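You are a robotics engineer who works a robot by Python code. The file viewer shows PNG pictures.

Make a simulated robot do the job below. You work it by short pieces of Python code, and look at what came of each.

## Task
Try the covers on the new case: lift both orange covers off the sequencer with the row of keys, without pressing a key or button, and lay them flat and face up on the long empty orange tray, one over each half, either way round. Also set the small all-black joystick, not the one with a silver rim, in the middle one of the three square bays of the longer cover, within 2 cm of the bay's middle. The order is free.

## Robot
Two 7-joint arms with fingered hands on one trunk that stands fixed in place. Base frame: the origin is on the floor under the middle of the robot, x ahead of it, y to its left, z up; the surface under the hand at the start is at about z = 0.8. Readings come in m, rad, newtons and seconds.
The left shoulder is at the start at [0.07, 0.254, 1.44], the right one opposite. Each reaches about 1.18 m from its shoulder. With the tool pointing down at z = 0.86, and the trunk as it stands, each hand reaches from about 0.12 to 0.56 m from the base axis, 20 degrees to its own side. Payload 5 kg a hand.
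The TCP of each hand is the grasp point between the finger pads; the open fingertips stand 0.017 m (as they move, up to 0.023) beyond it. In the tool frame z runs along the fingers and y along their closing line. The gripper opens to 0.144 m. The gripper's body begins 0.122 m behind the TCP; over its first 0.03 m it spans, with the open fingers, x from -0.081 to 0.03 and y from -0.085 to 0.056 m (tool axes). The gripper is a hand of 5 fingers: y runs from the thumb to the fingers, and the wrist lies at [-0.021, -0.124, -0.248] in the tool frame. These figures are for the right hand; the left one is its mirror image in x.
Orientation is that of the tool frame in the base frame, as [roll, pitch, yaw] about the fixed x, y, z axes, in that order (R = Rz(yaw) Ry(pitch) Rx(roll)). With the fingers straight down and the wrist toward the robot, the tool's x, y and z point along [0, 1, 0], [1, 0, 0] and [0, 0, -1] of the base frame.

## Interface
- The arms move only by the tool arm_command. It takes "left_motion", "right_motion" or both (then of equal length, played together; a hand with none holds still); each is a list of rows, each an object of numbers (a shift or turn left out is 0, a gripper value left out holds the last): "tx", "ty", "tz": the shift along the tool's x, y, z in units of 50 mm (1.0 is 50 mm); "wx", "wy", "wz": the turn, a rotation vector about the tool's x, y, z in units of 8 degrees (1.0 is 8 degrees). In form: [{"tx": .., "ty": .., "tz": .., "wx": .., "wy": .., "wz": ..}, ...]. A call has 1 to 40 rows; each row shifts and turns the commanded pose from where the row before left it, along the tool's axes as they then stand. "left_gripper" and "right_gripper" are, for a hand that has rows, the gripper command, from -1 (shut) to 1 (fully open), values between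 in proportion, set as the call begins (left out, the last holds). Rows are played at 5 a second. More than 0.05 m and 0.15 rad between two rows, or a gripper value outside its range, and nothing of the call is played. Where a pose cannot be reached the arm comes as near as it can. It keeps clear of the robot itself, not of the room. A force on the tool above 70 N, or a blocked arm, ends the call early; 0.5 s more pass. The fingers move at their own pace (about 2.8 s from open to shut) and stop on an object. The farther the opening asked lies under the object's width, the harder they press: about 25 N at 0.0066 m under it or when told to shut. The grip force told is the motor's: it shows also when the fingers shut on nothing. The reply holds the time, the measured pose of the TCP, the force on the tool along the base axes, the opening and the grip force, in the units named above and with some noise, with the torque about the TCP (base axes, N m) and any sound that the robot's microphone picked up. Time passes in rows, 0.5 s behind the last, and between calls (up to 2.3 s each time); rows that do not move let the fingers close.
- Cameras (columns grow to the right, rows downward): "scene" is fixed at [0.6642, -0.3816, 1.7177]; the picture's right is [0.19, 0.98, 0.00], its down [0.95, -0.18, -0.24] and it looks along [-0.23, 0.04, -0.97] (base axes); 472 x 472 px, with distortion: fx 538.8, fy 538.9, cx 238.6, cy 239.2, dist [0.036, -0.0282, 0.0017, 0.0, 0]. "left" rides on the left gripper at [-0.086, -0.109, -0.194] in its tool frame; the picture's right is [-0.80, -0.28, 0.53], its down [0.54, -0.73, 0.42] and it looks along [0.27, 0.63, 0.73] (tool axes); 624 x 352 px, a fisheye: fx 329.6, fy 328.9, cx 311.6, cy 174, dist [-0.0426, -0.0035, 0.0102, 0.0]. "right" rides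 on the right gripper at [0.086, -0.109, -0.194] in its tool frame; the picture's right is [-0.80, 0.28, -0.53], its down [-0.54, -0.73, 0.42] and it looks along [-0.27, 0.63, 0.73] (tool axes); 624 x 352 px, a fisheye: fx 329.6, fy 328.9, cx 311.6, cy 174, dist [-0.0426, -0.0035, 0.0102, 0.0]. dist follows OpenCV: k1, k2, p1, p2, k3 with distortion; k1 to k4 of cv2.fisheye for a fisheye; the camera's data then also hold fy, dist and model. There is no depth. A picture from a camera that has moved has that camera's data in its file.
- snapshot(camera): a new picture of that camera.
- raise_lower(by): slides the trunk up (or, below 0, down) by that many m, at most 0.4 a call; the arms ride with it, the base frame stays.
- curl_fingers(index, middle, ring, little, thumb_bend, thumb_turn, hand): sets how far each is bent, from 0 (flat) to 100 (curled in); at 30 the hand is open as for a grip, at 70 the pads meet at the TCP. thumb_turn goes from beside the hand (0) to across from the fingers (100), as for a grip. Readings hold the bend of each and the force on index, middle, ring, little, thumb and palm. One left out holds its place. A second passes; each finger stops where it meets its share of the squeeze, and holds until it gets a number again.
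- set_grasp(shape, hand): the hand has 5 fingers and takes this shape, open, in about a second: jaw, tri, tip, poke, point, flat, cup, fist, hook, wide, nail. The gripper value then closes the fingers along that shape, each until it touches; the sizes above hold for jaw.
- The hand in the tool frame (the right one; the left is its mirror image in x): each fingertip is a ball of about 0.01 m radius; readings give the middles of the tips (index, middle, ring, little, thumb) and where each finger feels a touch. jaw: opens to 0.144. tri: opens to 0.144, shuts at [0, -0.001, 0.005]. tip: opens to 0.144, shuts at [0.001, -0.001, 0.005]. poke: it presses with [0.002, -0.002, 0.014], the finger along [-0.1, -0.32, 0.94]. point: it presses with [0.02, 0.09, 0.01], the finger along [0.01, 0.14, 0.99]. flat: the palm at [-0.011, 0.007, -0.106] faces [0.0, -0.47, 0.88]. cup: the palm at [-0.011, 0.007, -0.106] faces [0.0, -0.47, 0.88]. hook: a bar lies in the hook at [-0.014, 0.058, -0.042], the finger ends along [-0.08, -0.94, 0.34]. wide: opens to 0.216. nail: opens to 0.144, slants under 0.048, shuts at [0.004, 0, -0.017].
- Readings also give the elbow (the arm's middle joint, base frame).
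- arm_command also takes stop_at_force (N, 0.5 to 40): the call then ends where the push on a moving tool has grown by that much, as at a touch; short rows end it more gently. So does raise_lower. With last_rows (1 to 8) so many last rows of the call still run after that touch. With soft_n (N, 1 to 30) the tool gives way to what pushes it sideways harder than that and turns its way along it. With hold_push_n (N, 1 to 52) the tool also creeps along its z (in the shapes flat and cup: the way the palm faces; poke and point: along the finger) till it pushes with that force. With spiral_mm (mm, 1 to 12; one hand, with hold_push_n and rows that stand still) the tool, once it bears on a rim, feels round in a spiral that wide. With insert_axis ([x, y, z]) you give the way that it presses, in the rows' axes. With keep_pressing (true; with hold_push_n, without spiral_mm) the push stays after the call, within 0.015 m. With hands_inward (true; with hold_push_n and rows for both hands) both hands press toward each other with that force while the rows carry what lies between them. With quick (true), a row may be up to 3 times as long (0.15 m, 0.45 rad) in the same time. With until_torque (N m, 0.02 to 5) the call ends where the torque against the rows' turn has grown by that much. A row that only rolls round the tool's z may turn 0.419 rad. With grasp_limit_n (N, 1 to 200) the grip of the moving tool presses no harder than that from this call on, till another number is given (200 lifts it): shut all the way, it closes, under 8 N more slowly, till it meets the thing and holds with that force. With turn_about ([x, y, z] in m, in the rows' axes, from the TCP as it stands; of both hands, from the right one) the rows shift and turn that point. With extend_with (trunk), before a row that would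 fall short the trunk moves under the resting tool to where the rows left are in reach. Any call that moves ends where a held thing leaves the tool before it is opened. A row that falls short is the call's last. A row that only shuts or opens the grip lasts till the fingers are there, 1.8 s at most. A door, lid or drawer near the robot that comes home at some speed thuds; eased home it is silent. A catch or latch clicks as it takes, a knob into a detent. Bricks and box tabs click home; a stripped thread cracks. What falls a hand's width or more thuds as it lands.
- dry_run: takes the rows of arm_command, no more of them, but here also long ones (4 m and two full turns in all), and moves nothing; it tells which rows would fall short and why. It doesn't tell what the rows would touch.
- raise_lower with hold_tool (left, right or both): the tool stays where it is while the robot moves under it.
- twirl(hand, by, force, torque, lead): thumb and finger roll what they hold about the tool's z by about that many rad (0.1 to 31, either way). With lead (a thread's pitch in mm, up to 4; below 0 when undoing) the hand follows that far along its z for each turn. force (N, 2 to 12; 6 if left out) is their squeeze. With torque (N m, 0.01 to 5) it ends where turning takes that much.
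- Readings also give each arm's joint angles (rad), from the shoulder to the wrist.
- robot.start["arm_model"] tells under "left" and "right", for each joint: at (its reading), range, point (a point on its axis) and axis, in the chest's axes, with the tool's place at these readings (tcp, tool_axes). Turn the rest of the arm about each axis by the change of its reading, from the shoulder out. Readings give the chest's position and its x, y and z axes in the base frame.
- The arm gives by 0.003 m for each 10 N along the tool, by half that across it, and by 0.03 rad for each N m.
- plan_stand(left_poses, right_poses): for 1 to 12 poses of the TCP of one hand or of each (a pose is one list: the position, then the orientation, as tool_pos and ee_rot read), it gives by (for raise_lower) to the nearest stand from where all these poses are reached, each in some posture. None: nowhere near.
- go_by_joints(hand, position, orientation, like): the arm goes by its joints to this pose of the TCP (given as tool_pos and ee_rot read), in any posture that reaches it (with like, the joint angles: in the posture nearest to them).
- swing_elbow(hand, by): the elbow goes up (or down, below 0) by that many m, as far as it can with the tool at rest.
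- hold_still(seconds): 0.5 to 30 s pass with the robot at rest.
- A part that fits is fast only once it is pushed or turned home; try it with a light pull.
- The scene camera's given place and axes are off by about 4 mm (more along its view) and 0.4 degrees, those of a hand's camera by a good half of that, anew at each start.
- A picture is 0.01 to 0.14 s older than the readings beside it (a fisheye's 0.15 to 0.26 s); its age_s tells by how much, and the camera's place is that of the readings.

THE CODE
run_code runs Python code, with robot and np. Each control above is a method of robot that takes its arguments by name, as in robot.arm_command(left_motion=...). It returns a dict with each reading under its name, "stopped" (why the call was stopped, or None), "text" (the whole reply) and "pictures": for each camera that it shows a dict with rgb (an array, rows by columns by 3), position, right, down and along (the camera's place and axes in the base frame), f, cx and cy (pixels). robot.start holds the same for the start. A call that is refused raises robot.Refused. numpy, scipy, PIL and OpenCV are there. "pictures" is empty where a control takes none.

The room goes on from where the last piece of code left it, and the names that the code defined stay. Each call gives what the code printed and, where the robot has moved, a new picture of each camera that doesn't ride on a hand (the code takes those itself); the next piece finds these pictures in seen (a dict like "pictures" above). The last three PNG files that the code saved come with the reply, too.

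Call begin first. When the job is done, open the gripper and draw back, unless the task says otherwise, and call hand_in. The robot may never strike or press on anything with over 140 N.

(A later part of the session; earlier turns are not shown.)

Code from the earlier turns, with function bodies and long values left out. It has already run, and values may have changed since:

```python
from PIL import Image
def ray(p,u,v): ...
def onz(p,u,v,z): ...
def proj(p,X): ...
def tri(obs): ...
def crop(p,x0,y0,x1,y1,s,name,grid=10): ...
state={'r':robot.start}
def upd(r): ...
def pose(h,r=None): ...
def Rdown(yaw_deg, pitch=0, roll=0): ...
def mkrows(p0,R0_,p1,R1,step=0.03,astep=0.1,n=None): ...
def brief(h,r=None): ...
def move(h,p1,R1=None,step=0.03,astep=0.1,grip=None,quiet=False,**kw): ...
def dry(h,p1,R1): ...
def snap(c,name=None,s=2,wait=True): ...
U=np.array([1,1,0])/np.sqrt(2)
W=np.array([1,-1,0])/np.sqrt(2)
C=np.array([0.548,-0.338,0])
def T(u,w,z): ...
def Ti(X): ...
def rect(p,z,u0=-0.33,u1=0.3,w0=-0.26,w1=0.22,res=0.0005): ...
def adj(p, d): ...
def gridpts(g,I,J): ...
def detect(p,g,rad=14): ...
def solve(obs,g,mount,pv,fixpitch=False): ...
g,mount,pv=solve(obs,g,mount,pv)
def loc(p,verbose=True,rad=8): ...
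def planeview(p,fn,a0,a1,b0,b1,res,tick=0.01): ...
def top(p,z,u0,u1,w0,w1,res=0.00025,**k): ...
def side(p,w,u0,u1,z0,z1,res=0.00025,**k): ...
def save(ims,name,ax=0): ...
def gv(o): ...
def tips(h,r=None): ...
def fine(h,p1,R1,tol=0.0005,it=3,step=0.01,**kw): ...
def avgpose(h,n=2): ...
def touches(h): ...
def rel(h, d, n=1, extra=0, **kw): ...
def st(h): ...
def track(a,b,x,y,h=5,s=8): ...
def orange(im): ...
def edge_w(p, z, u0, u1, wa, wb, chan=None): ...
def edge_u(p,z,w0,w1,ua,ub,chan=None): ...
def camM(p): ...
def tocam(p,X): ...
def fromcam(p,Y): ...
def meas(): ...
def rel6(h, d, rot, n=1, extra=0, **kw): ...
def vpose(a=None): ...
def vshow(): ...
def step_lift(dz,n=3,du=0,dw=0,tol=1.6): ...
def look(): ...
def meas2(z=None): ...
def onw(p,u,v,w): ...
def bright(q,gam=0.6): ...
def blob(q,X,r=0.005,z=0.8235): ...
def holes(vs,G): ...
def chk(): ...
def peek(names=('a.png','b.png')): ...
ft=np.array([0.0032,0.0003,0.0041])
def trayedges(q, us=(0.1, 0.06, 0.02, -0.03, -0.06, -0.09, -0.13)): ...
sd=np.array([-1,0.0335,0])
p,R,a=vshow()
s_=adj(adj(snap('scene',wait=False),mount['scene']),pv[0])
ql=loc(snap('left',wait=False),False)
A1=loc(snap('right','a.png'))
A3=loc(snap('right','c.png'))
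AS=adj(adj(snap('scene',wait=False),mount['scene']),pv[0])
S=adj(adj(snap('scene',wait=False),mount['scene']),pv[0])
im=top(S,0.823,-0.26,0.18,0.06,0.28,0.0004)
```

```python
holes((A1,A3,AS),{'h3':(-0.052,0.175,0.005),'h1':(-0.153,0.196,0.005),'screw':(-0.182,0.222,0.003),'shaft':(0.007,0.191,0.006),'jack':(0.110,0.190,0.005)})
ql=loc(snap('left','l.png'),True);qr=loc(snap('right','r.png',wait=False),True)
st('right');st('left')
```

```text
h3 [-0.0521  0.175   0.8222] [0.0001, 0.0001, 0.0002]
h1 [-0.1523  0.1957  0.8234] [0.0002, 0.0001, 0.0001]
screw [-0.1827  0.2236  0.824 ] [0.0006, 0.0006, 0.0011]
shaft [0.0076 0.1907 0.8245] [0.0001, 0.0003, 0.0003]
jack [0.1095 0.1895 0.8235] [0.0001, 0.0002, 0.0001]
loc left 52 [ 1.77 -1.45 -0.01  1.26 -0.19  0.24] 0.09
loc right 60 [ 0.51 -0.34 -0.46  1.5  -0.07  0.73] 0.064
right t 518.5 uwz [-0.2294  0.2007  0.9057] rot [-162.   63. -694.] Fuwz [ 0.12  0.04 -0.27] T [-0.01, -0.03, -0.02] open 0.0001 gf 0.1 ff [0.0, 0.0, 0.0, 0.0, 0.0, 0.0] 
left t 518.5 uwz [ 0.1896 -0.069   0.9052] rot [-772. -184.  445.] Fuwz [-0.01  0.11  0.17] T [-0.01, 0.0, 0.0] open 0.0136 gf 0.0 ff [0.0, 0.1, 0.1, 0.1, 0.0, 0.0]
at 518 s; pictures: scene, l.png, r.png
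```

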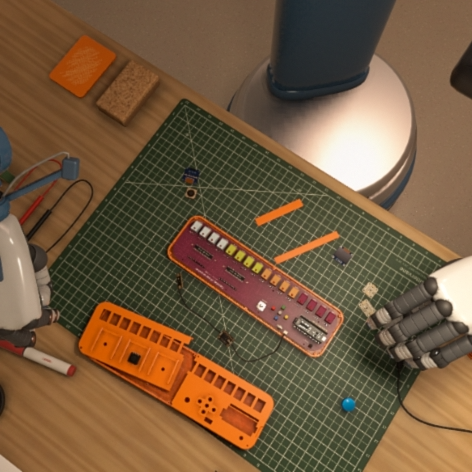

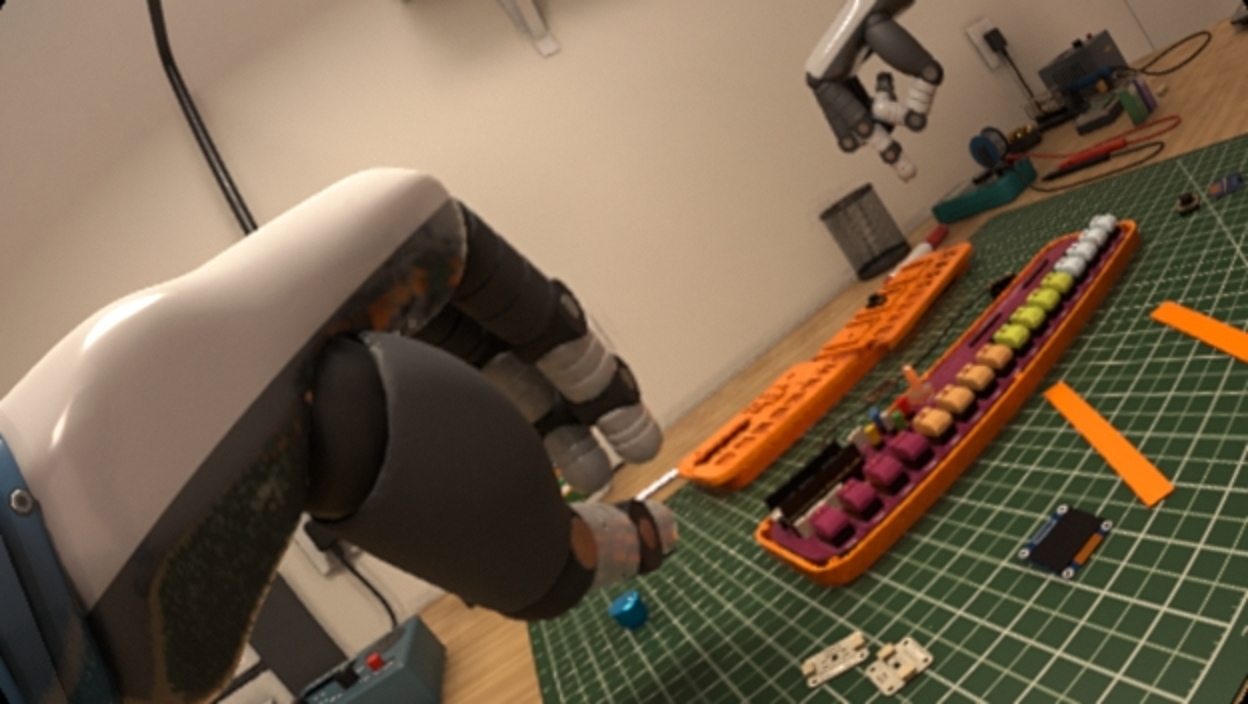

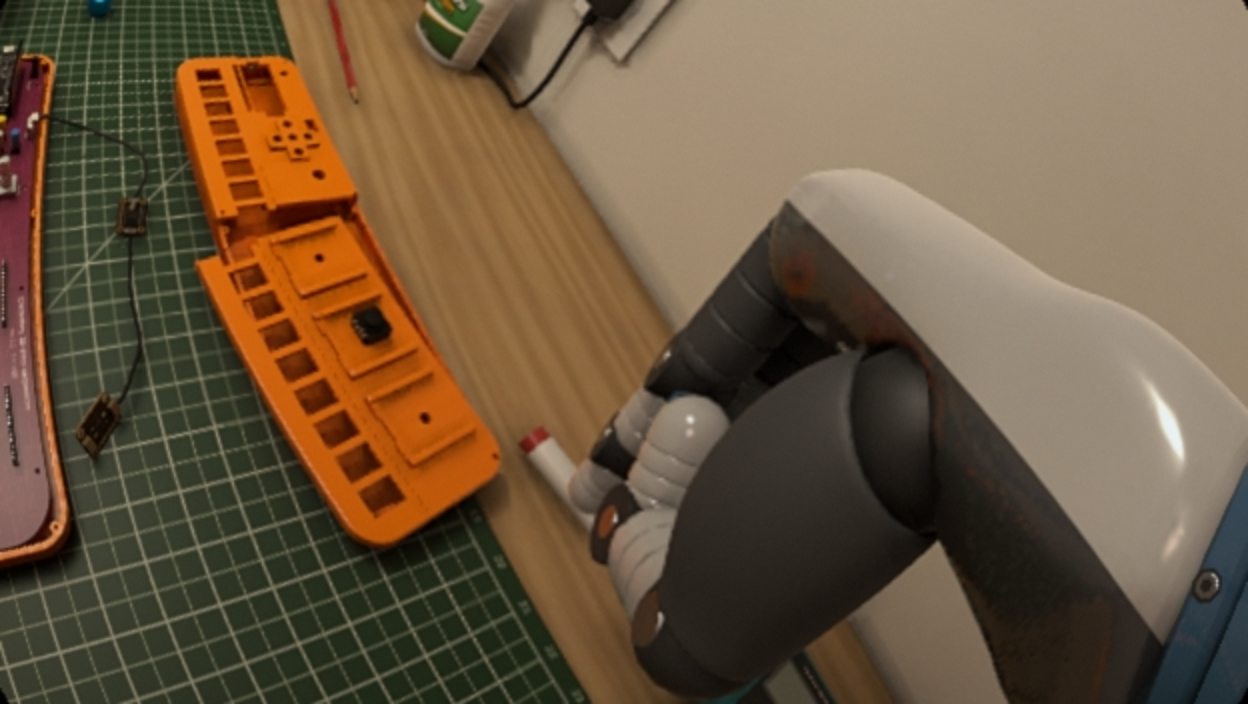

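```python
H1=np.array([-0.1523,0.1957]);H3=np.array([-0.0521,0.175])
def cframe(H1,H3):
    ax=(H3-H1)/np.linalg.norm(H3-H1);n=np.array([-ax[1],ax[0]])
    return ax,n
ax,nn=cframe(H1,H3);print(ax,nn)
def ctop(p,z,H1,H3,x0,x1,y0,y1,res=0.00015,**k):
    ax,n=cframe(H1,H3);O=T(H1[0],H1[1],z);AX=ax[0]*U+ax[1]*W;N=n[0]*U+n[1]*W
    return planeview(p,lambda a,b:O+a*AX+b*N,x1,x0,y1,y0,res,**k)
save([ctop(S,0.822,H1,H3,-0.07,0.03,-0.08,0.07),ctop(qr,0.822,H1,H3,-0.07,0.03,-0.08,0.07)],'t.png',1)
```

```text
[ 0.9793 -0.2023] [0.2023 0.9793]
at 518 s; pictures: t.png
```

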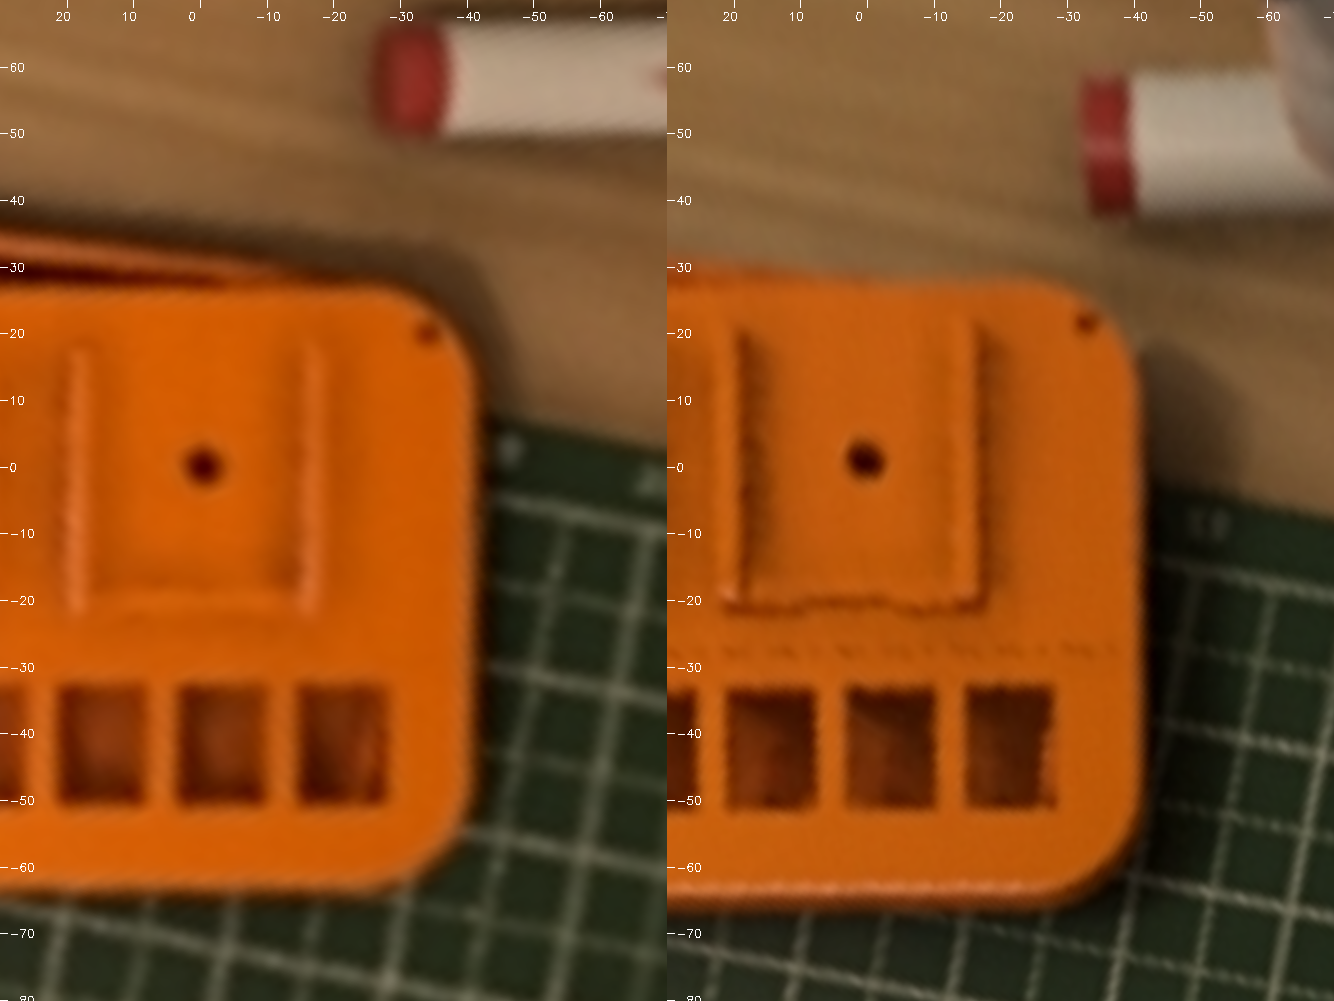

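```python
def CF(x,y,z,H1=H1,H3=H3):
    ax,n=cframe(H1,H3);q=H1+x*ax+y*n;return T(q[0],q[1],z)
def CFi(X,H1=H1,H3=H3):
    ax,n=cframe(H1,H3);t=np.array([(X-C)@U,(X-C)@W])-H1;return np.round(np.array([t@ax,t@n,X[2]])*1000,1)
Rg=Rdown(56.7-18)
move('right',CF(-0.015,-0.02,0.90),Rg,step=0.02,astep=0.08)
upd(robot.set_grasp(shape='tri',hand='right'))
print(state['r']['right_fingertips'])
r=rel('right',(0,0,0),1,6,right_gripper=gv(0.108));st('right')
print(np.array(state['r']['right_fingertips']))
for t in tips('right'):print(CFi(t))
p,R,a=vshow();print(CFi(p))
Image.fromarray(a['rgb']).resize((1248,704),Image.BICUBIC).save('r.png')
```

```text
right t 521.1 pos [0.5537, -0.5851, 0.9001] rot [179.9  -0.2  38.6] F [0.3, -0.3, 0.3] T [0.02, 0.03, 0.04] open 0.0001 gf 0.0 ff [0.0, 0.0, 0.1, 0.0, 0.0, 0.0] stop None
[[0.0109, 0.077, 0.0064], [-0.0131, 0.0741, 0.0061], [-0.0347, -0.0098, -0.0783], [-0.0521, -0.012, -0.0867], [0.0004, -0.0788, 0.0037]]
right t 524.2 uwz [-0.171   0.179   0.9001] rot [ -3.   3. 109.] Fuwz [-0.08 -0.18  0.1 ] T [0.01, -0.01, -0.04] open 0.1088 gf 0.0 ff [0.1, 0.0, 0.1, 0.1, 0.0, 0.1] 
[[ 0.0117  0.0638  0.0055]
 [-0.0115  0.0639  0.0062]
 [-0.0347 -0.0098 -0.0783]
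 [-0.0506 -0.012  -0.0871]
 [-0.0004 -0.0656  0.0039]]
[-23.5  44.1 894.8]
[-45.6  37.1 894. ]
[-45.1 -40.5 978.3]
[-59.6 -47.5 987. ]
[  4.9 -82.7 896. ]
seen TCP [-0.1701  0.1794  0.8993] rot uwz deg [-0.08  0.21 -6.26]
[-14.2 -19.6 899.3]
at 525 s; pictures: scene, r.png
```

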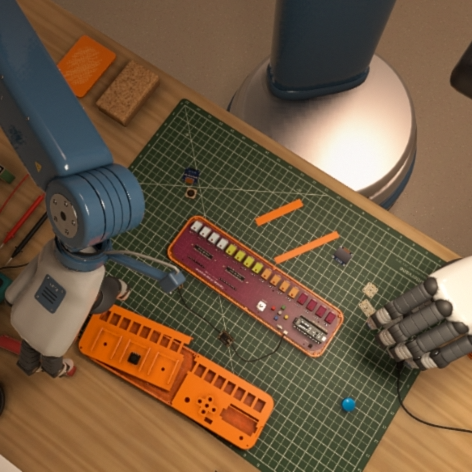

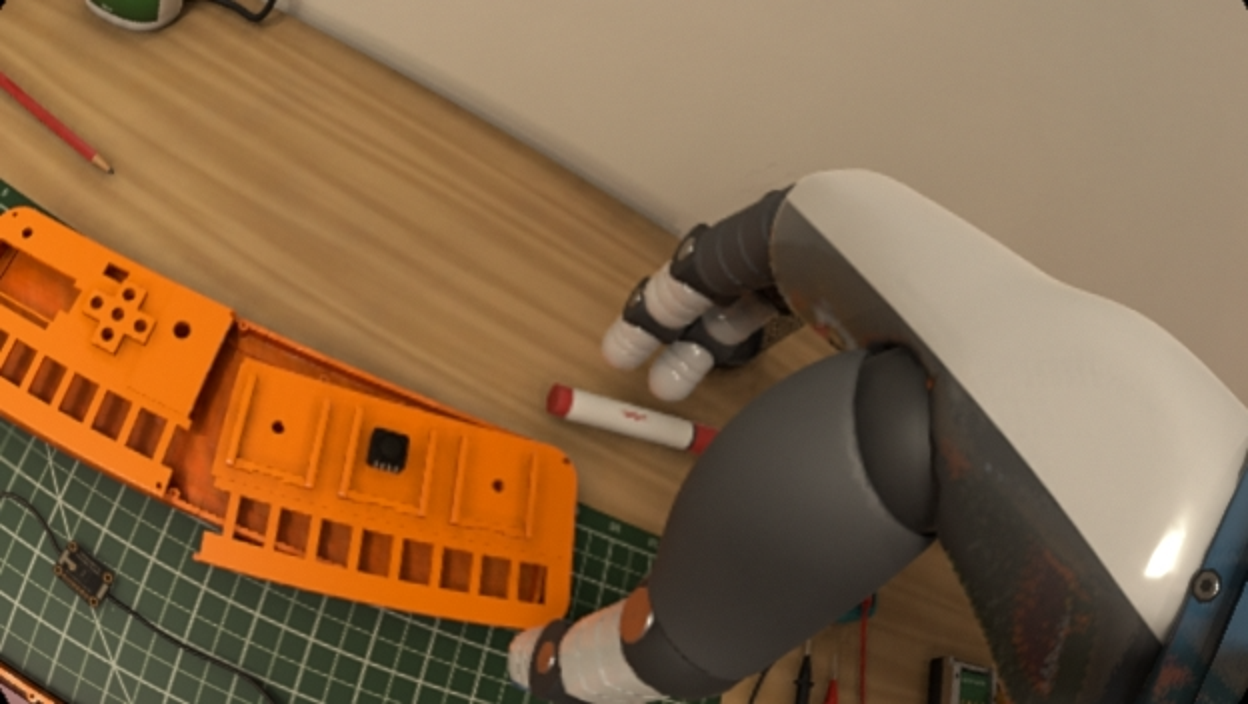

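```python
Rg=Rdown(56.7-18,0.9)
print('thumb/finger z offs',(np.array(state['r']['right_fingertips'])@Rg.T)[:,2])
Pg=CF(-0.0160,-0.0192,0.8247)
move('right',Pg+np.array([0,0,0.03]),Rg,step=0.01)
p,R,a=vshow();print(CFi(p),CFi(pose('right')[0]))
def vt(p,R):
    for k in (0,1,4): print(k,CFi(p+R@np.array(state['r']['right_fingertips'][k])))
vt(p,R)
```

```text
thumb/finger z offs [-0.0045 -0.0052  0.0781  0.0869 -0.0049]
right t 526.2 pos [0.5535, -0.5885, 0.8544] rot [179.    0.2  38.8] F [0.6, -0.3, -0.8] T [-0.01, 0.0, 0.02] open 0.1087 gf 0.1 ff [0.0, 0.0, 0.0, 0.1, 0.0, 0.0] stop None
seen TCP [-0.172   0.18    0.8542] rot uwz deg [-0.85 -0.21 -6.2 ]
[-16.2 -19.3 854.2] [-17.6 -18.9 854.3]
0 [-24.6  45.1 849.6]
1 [-46.8  38.  849. ]
4 [  3.6 -81.8 849.3]
at 527 s; pictures: scene
```

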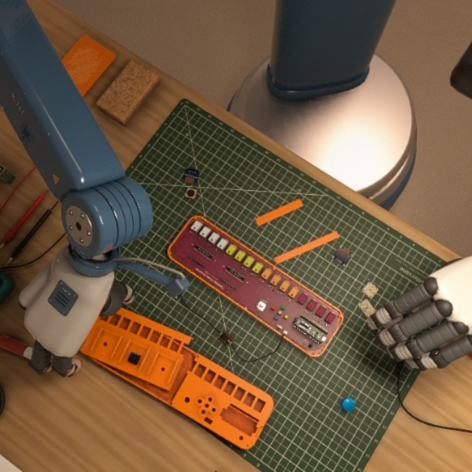

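```python
rel('right',(0,0,0),1,4,right_gripper=gv(0.1045));st('right')
rel('right',(0,0,-0.020),4,0,stop_at_force=3);st('right')
p,R,a=vshow();vt(p,R)
dz=0.8247-p[2];print(dz)
rel('right',(0,0,dz),4,0,stop_at_force=2);st('right')
p,R,a=vshow();vt(p,R);touches('right')
Image.fromarray(a['rgb']).resize((1248,704),Image.BICUBIC).save('r.png')
```

```text
right t 527.8 uwz [-0.1733  0.1807  0.8543] rot [-16.  -4. 107.] Fuwz [ 0.03 -0.1  -0.15] T [-0.03, -0.03, -0.01] open 0.1049 gf 0.1 ff [0.0, 0.0, 0.0, 0.1, 0.0, 0.1] 
right t 529.0 uwz [-0.1717  0.1799  0.8336] rot [-16.  -4. 107.] Fuwz [-0.21  0.78 -0.3 ] T [0.02, -0.02, 0.03] open 0.1049 gf 0.2 ff [0.0, 0.0, 0.1, 0.0, 0.1, 0.0] 
seen TCP [-0.1719  0.1797  0.8337] rot uwz deg [-0.84 -0.27 -6.17]
0 [-24.3  43.9 829. ]
1 [-47.1  37.1 829.8]
4 [  3.  -79.7 829.1]
-0.008967512558384239
right t 530.8 uwz [-0.172   0.1793  0.8243] rot [-16.  -4. 107.] Fuwz [ 0.42  0.28 -0.5 ] T [0.0, 0.0, -0.04] open 0.1049 gf 0.1 ff [0.0, 0.0, 0.0, 0.0, 0.0, 0.0] 
seen TCP [-0.1721  0.1795  0.8248] rot uwz deg [-0.88 -0.31 -6.2 ]
0 [-24.5  43.7 820.1]
1 [-47.3  36.8 820.9]
4 [  2.9 -79.9 820.2]
touch None
at 531 s; pictures: scene, r.png
```

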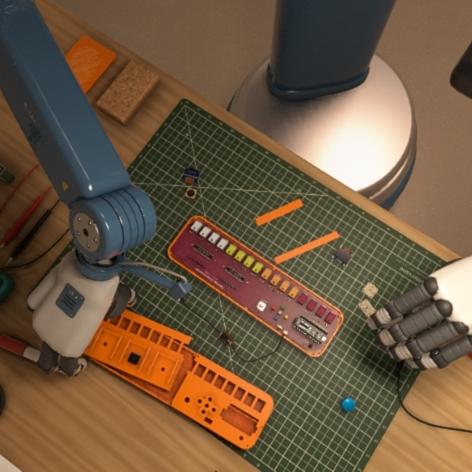

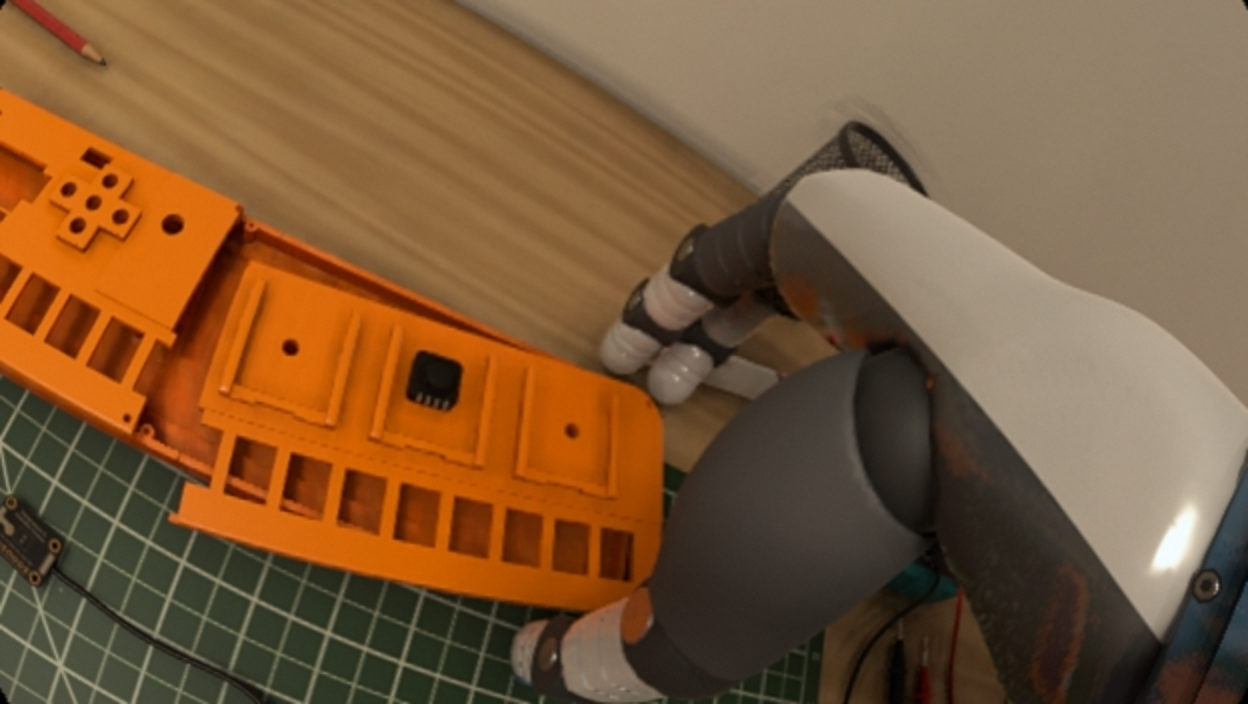

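```python
G0=a
rel('right',(0,0,-0.0007),1,1)
r=rel('right',(0,0,0),1,10,right_gripper=-1,grasp_limit_n=3);st('right')
p,R,a=vshow();vt(p,R)
def vtouch(p,R):
    for k,x in enumerate(state['r'].get('right_touch') or []):
        if x is not None and not isinstance(x,str) and len(x)==3: print('touch',k,CFi(p+R@np.array(x)))
vtouch(p,R);st('right')
save([ctop(G0,0.823,H1,H3,-0.06,0.15,-0.08,0.05,0.0002),ctop(a,0.823,H1,H3,-0.06,0.15,-0.08,0.05,0.0002)],'t.png')
```

```text
right t 535.2 uwz [-0.1723  0.1802  0.8244] rot [-18.  -4. 107.] Fuwz [-0.42 -0.2   0.13] T [-0.02, 0.0, -0.02] open 0.0879 gf 2.6 ff [1.6, 0.9, 0.1, 0.0, 2.6, 0.1] 
seen TCP [-0.1719  0.1808  0.824 ] rot uwz deg [-0.89 -0.24 -6.23]
0 [-20.8  38.1 820. ]
1 [-43.5  25.5 819.9]
4 [  1.7 -72.9 819.7]
touch 0 [-19.5  29.6 816.2]
touch 1 [-36.5  20.8 818.8]
touch 4 [  1.6 -62.5 818.4]
right t 535.7 uwz [-0.1723  0.1802  0.8244] rot [-18.  -4. 107.] Fuwz [-0.74 -0.3   0.46] T [0.0, -0.02, -0.03] open 0.0879 gf 2.9 ff [1.6, 1.0, 0.0, 0.0, 2.6, 0.1]
at 536 s; pictures: scene, t.png
```

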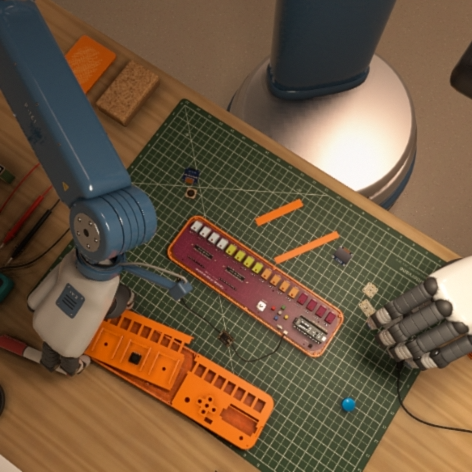

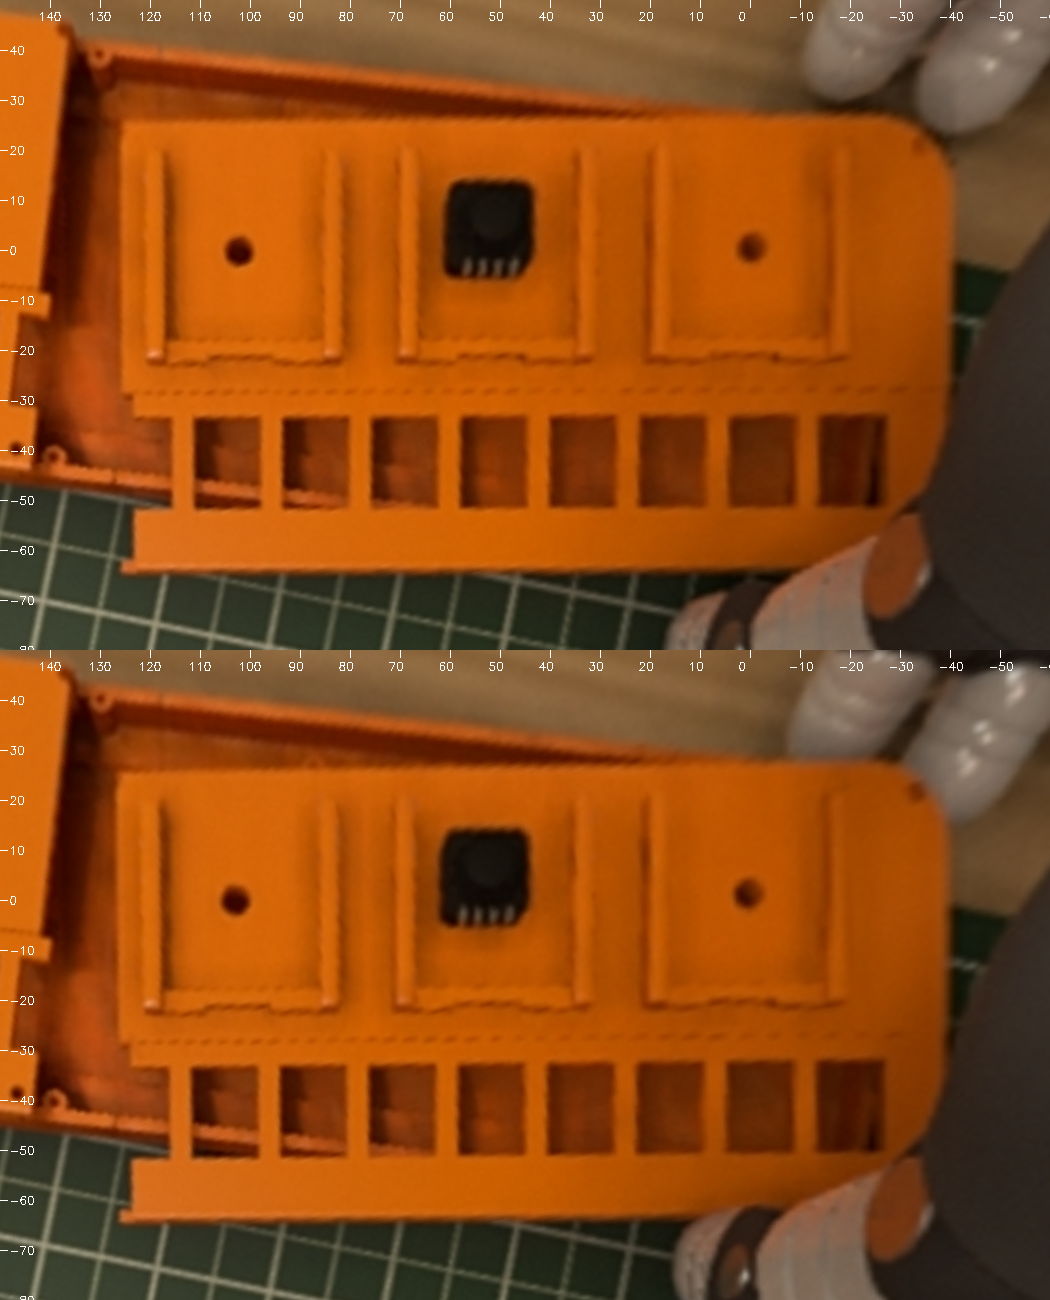

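```python
def avg(n=4):
    Ts=[];Fs=[];ff=[];tp=[]
    for i in range(n):
        r=upd(robot.hold_still(seconds=0.5));Ts.append([x if x else [np.nan]*3 for x in (r.get('right_touch') or [None]*5)]);Fs.append(r['right_mean force'] if 'right_mean force' in r else r['right_force']);ff.append(r['right_finger forces']);tp.append(r['right_fingertips'])
    return np.array(Ts,float),np.mean(Fs,0),np.mean(ff,0),np.mean(tp,0)
Ts,F,ff,tp=avg(5)
for k in (0,1,4):
    print(k,'tip',CFi(p+R@tp[k]),'touch',[list(CFi(p+R@t)) for t in Ts[:,k]])
print(F@U,F@W,F[2],ff)
crop(a,270,150,370,215,12,'r.png')
```

```text
0 tip [-20.8  38.1 820. ] touch [[np.float64(-18.3), np.float64(30.0), np.float64(816.8)], [np.float64(-19.7), np.float64(29.7), np.float64(816.6)], [np.float64(-19.8), np.float64(29.8), np.float64(816.5)], [np.float64(-18.2), np.float64(30.3), np.float64(816.7)], [np.float64(-19.7), np.float64(30.1), np.float64(816.8)]]
1 tip [-43.5  25.5 819.9] touch [[np.float64(-36.4), np.float64(21.5), np.float64(819.2)], [np.float64(-36.5), np.float64(21.3), np.float64(819.0)], [np.float64(-36.5), np.float64(21.3), np.float64(819.1)], [np.float64(-36.1), np.float64(21.1), np.float64(818.3)], [np.float64(-35.9), np.float64(21.2), np.float64(819.2)]]
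4 tip [  1.7 -72.9 819.7] touch [[np.float64(1.7), np.float64(-63.5), np.float64(819.4)], [np.float64(0.9), np.float64(-63.5), np.float64(819.7)], [np.float64(1.3), np.float64(-63.4), np.float64(819.0)], [np.float64(1.8), np.float64(-63.9), np.float64(819.2)], [np.float64(0.6), np.float64(-63.6), np.float64(819.5)]]
-0.654780879378743 -0.2672863632885149 0.008000000000000002 [1.66 0.94 0.02 0.   2.9  0.  ]
at 538 s; pictures: scene, r.png
```

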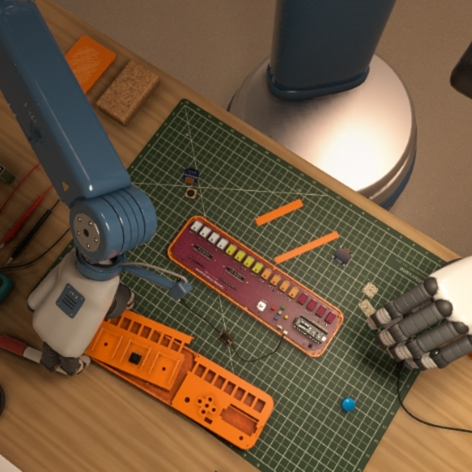

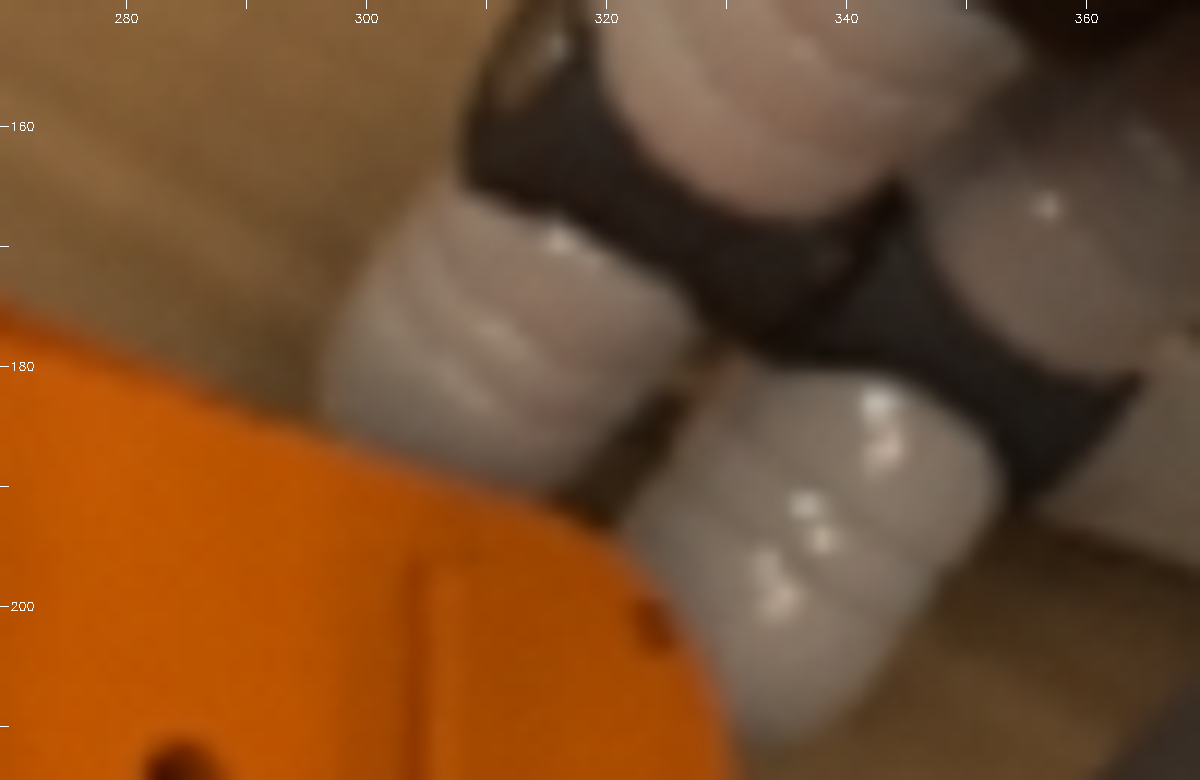

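```python
rel('right',(0,0,0),1,6,right_gripper=gv(0.1045));st('right')
rel('right',(0,0,0.012),4,0);rel('right',(0,0,0.035),3,0);st('right')
upd(robot.set_grasp(shape='tip',hand='right'))
rel('right',(0,0,0),1,7,right_gripper=gv(0.104));st('right')
Ts,F,ff,tp=avg(3);print(np.round(tp*1000,1))
p,R,a=vshow()
ql=loc(snap('left',wait=False),False);S=adj(adj(snap('scene',wait=False),mount['scene']),pv[0])
holes((a,ql,S),{'h3':(-0.052,0.175,0.005)});holes((a,S),{'h3':(-0.052,0.175,0.005),'shaft':(0.007,0.191,0.006),'jack':(0.110,0.190,0.005)})
print(CFi(onz(a,blob(a,CF(0,0,0.8234)),0.8234)) if True else '')
Image.fromarray(a['rgb']).resize((1248,704),Image.BICUBIC).save('r.png')
```

```text
right t 540.6 uwz [-0.1722  0.1802  0.8243] rot [-16.  -4. 107.] Fuwz [-0.36  0.05  0.1 ] T [-0.02, 0.0, 0.01] open 0.103 gf 0.0 ff [0.1, 0.0, 0.1, 0.0, 0.0, 0.0] 
right t 542.9 uwz [-0.172   0.1812  0.8718] rot [-16.  -4. 107.] Fuwz [-0.07  0.21  0.4 ] T [0.0, -0.02, -0.03] open 0.103 gf 0.0 ff [0.0, 0.0, 0.0, 0.0, 0.0, 0.1] 
right t 546.2 uwz [-0.172   0.1814  0.8718] rot [-16.  -4. 107.] Fuwz [ 0.09  0.01 -0.04] T [0.02, 0.0, -0.01] open 0.1044 gf 0.0 ff [0.0, 0.0, 0.1, 0.0, 0.0, 0.0] 
[[  0.7  60.8   6.9]
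 [-13.2  -5.2 -66.4]
 [-35.5 -10.  -77.7]
 [-50.5 -12.2 -87.7]
 [  0.1 -63.    5.4]]
seen TCP [-0.1725  0.1799  0.8712] rot uwz deg [-0.92 -0.22 -6.22]
h3 [-0.0514  0.1737  0.823 ] [0.0, 0.0003, 0.0003]
h3 [-0.0513  0.1739  0.8223] [0.0001, 0.0001]
shaft [0.0074 0.191  0.8246] [0.0001, 0.0001]
jack [0.1097 0.1893 0.8242] [0.0005, 0.0005]
Traceback (most recent call last):
  File "code84", line 10, in <module>
    print(CFi(onz(a,blob(a,CF(0,0,0.8234)),0.8234)) if True else '')
              ~~~^^^^^^^^^^^^^^^^^^^^^^^^^^^^^^^^^
TypeError: onz() missing 1 required positional argument: 'z'
at 548 s; pictures: scene
```

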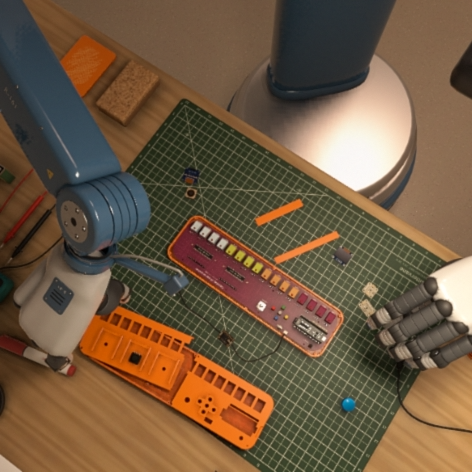

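```python
def hole(vs,uw,r=0.005):
    X=T(uw[0],uw[1],0.8235)
    for it in range(2):
        X,e=tri([(q,*blob(q,X,r,X[2])) for q in vs])
    return X,e
X1,e1=hole((a,S),H1);X3,e3=hole((a,S),H3);print(Ti(X1),e1,Ti(X3),e3)
H1=Ti(X1)[:2].copy();H3=Ti(X3)[:2].copy()
def CF(x,y,z):
    ax,n=cframe(H1,H3);q=H1+x*ax+y*n;return T(q[0],q[1],z)
def CFi(X):
    ax,n=cframe(H1,H3);t=np.array([(X-C)@U,(X-C)@W])-H1;return np.round(np.array([t@ax,t@n,X[2]])*1000,1)
cy=lambda: np.degrees(np.arctan2(*cframe(H1,H3)[1]))
print('cover yaw',cy())
# finger centres at contact
phi=np.radians(28)
ci=np.array([-24.5-26.5*np.sin(phi),10+26.5*np.cos(phi)]);ct=np.array([-10,-63.5-9.5])
d=ci-ct;L=np.linalg.norm(d);psi=np.degrees(np.arctan2(-d[0],d[1]));mid=(ci+ct)/2+d/L*1.1
print(ci,ct,L,psi,mid)
Rg=Rdown(45+cy()-psi,0.7);print((tp@Rg.T)[:,2])
Pg=CF(mid[0]/1000,mid[1]/1000,0.8258)
move('right',Pg+np.array([0,0,0.02]),Rg,step=0.008)
rel('right',(0,0,0),1,4,right_gripper=gv(0.101))
Ts,F,ff,tp=avg(2);p,R,a=vshow()
print(CFi(p),[CFi(p+R@tp[k]) for k in (0,4)])
```

```text
[-0.1514  0.1952  0.8235] [0.0001, 0.0001] [-0.0513  0.1739  0.8222] [0.0001, 0.0001]
cover yaw 12.023810408403707
[-36.941   33.3981] [-10. -73.] 109.75598096225727 14.209177877268717 [-23.7405 -18.7346]
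[-0.0062  0.0663  0.0776  0.0875 -0.0062]
right t 549.4 pos [0.5493, -0.592, 0.845] rot [179.6  -0.2  42.8] F [-0.2, -0.8, -0.4] T [0.02, 0.0, -0.01] open 0.1044 gf 0.1 ff [0.1, 0.0, 0.0, 0.0, 0.0, 0.0] stop None
seen TCP [-0.1784  0.1801  0.8454] rot uwz deg [-0.63  0.22 -2.35]
[-23.2 -20.4 845.4] [array([-37.9,  38.1, 839.8]), array([ -8.7, -80.7, 840. ])]
at 552 s; pictures: scene
```

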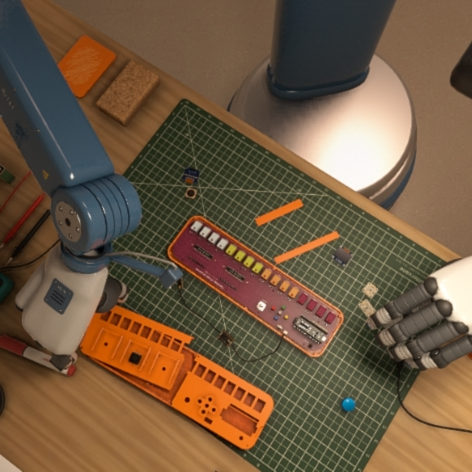

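```python
def crel(d,n=1,extra=0,**kw):
    # shift in the cover's axes, mm
    ax,nv=cframe(H1,H3);q=(d[0]*ax+d[1]*nv)/1000
    return rel('right',(q[0],q[1],d[2]/1000),n,extra,**kw)
crel((-0.4,1.6,-12),3,0,stop_at_force=3)
p,R,a=vshow();print(CFi(p),[CFi(p+R@tp[k]) for k in (0,4)])
crel((0,0,(0.8250-p[2])*1000),4,0,stop_at_force=2);st('right')
p,R,a=vshow();print(CFi(p),[CFi(p+R@tp[k]) for k in (0,4)]);touches('right')
G0=a
```

```text
seen TCP [-0.1781  0.1825  0.8337] rot uwz deg [-0.46  0.16 -2.35]
[-23.5 -18.  833.7] [array([-38.1,  40.5, 827.8]), array([ -8.9, -78.3, 828.4])]
right t 554.9 uwz [-0.1773  0.1826  0.8253] rot [-12.   4.  42.] Fuwz [-0.21 -0.49  0.2 ] T [-0.01, -0.01, 0.02] open 0.1022 gf 0.1 ff [0.1, 0.0, 0.1, 0.1, 0.0, 0.0] 
seen TCP [-0.178   0.1821  0.8247] rot uwz deg [-0.62  0.19 -2.37]
[-23.3 -18.4 824.7] [array([-37.9,  40.1, 819. ]), array([ -8.7, -78.7, 819.2])]
touch None
at 555 s; pictures: scene
```

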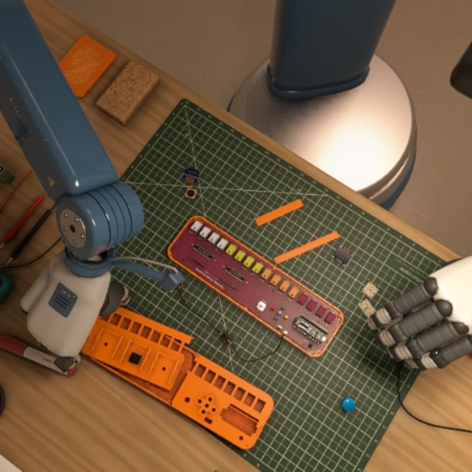

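```python
crel((-0.6,-0.5,0.4),1,1)
r=rel('right',(0,0,0),1,10,right_gripper=-1,grasp_limit_n=3);st('right')
def rep(n=3):
    Ts,F,ff,tp=avg(n);p,R,a=vshow()
    for k in (0,1,4):
        if np.isfinite(Ts[:,k]).any(): print(k,'tip',CFi(p+R@tp[k]),'touch',CFi(p+R@np.nanmean(Ts[:,k],0)))
    print('F',np.round([F@U,F@W,F[2]],2),'ff',np.round(ff,1),'open',state['r']['right_opening'])
    return p,R,a
p,R,a=rep()
save([ctop(G0,0.823,H1,H3,-0.06,0.15,-0.08,0.05,0.0002),ctop(a,0.823,H1,H3,-0.06,0.15,-0.08,0.05,0.0002)],'t.png')
```

```text
right t 558.9 uwz [-0.1806  0.1824  0.8246] rot [-12.   4.  42.] Fuwz [ 0.01 -0.16  0.05] T [0.01, -0.01, -0.01] open 0.087 gf 3.1 ff [2.2, 0.0, 0.0, 0.1, 2.3, 0.0] 
seen TCP [-0.179   0.1818  0.8251] rot uwz deg [-0.59  0.13 -2.36]
0 tip [-37.7  30.2 819.7] touch [-33.1  23.3 819.7]
4 tip [-10.4 -73.9 820.9] touch [ -9.7 -63.6 820.4]
F [ 0.07 -0.25 -0.12] ff [2.2 0.  0.  0.  2.4 0. ] open 0.087
at 561 s; pictures: scene, t.png
```

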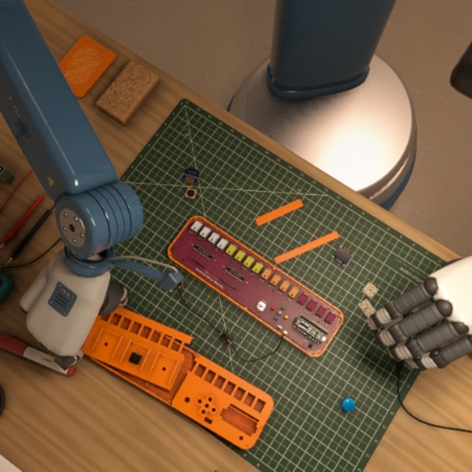

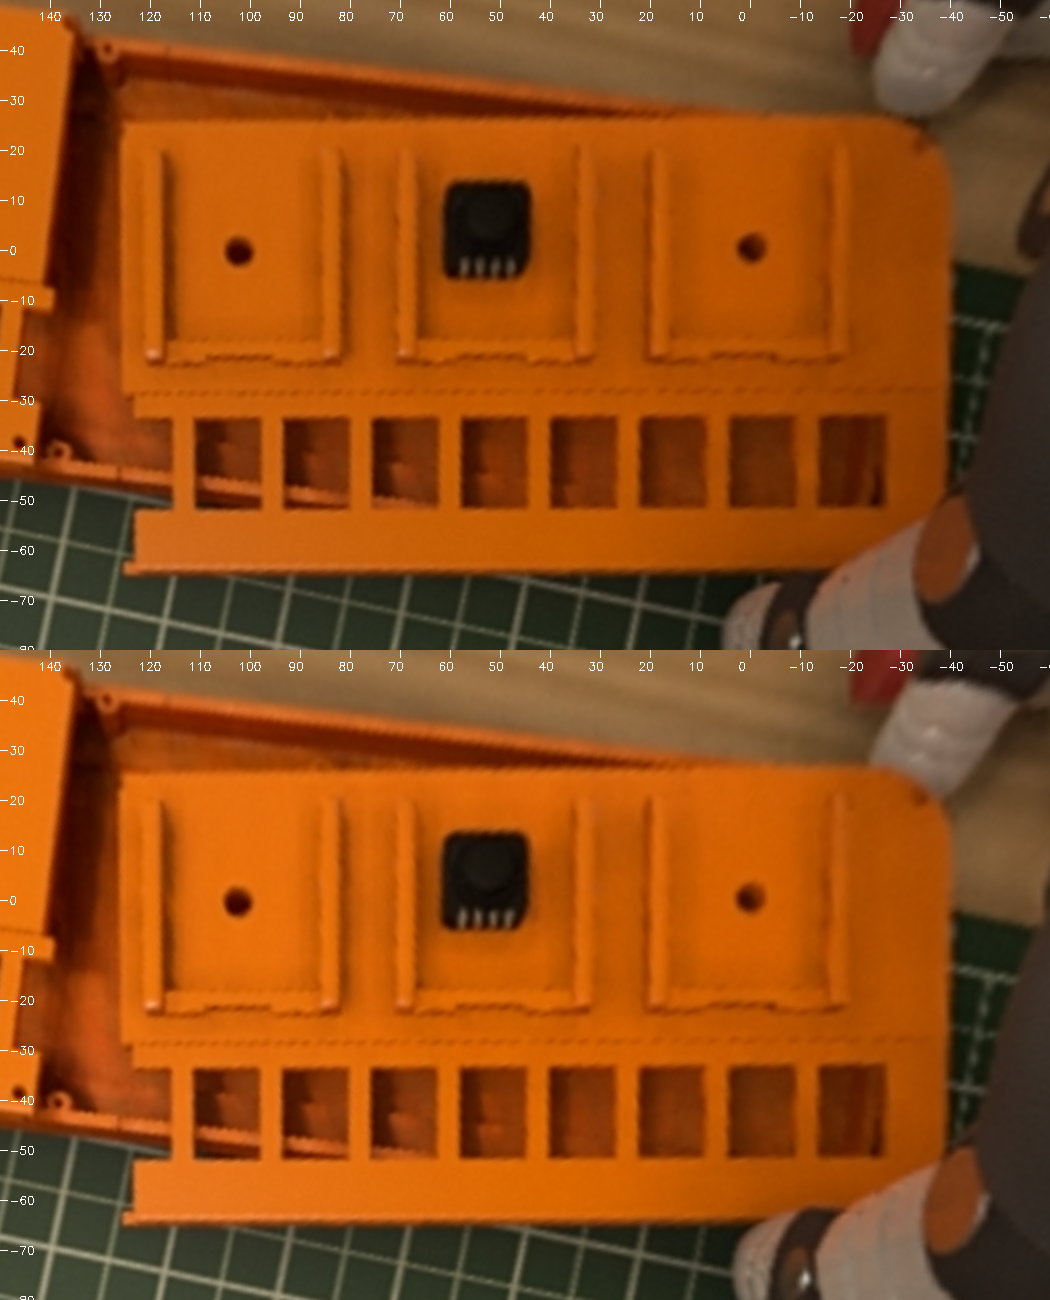

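```python
est={'h1':H1.copy(),'h3':H3.copy(),'shaft':np.array([0.0074,0.191]),'jack':np.array([0.1097,0.1893])}
def meas(a,names=('h1','h3','shaft')):
    global S
    S=adj(adj(snap('scene',wait=False),mount['scene']),pv[0]);out={}
    for n in names:
        X,e=hole((a,S),est[n],0.006 if n=='shaft' else 0.005);out[n]=Ti(X);print(n,np.round(Ti(X)*1000,1),e)
        if max(e)<0.0008: est[n]=Ti(X)[:2].copy()
    return out
r=rel('right',(0,0,0),1,7,right_gripper=-1,grasp_limit_n=8);st('right')
p,R,a=rep(2);meas(a);G1=a
crel((0,0,4),4,1);st('right')
p,R,a=rep(2);meas(a)
ql=loc(snap('left',wait=False),False)
save([ctop(a,0.826,H1,H3,-0.06,0.15,-0.08,0.05,0.0002),side(ql,0.125,-0.21,0.0,0.795,0.845,0.0002,tick=0.005)[:,:1050]],'t.png')
```

```text
right t 562.7 uwz [-0.1805  0.1825  0.8247] rot [-12.   4.  42.] Fuwz [-0.13  0.06  0.38] T [-0.04, -0.02, 0.0] open 0.0855 gf 8.5 ff [6.9, 0.0, 0.0, 0.0, 6.8, 0.0] 
seen TCP [-0.179   0.1817  0.825 ] rot uwz deg [-0.58  0.12 -2.35]
0 tip [-37.   29.5 819.6] touch [-32.1  24.1 819.3]
4 tip [-10.  -73.2 820.5] touch [-10.9 -63.7 820.9]
F [-0.66  0.17  0.66] ff [7. 0. 0. 0. 7. 0.] open 0.0846
h1 [-150.2  195.   823.5] [0.0, 0.0]
h3 [-50.  174.3 822.1] [0.0, 0.0]
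shaft [  7.5 190.9 824.5] [0.0, 0.0]
right t 565.4 uwz [-0.1776  0.1815  0.8295] rot [-12.   4.  42.] Fuwz [ 0.14  0.   -0.3 ] T [0.02, 0.01, 0.01] open 0.0846 gf 8.0 ff [7.0, 0.0, 0.0, 0.0, 7.1, 0.0] 
seen TCP [-0.1791  0.1813  0.8296] rot uwz deg [-0.48  0.16 -2.38]
0 tip [-37.8  29.2 824.3] touch [-33.2  23.1 823.7]
4 tip [-10.2 -73.3 824.4] touch [-10.7 -64.2 825.4]
F [-0.07 -0.08  0.06] ff [7.  0.  0.  0.  7.2 0. ] open 0.0846
h1 [-150.7  194.3  827. ] [0.0, 0.0]
h3 [-50.5 173.1 822.1] [0.0001, 0.0001]
shaft [  7.5 190.9 824.6] [0.0, 0.0]
at 567 s; pictures: scene, t.png
```

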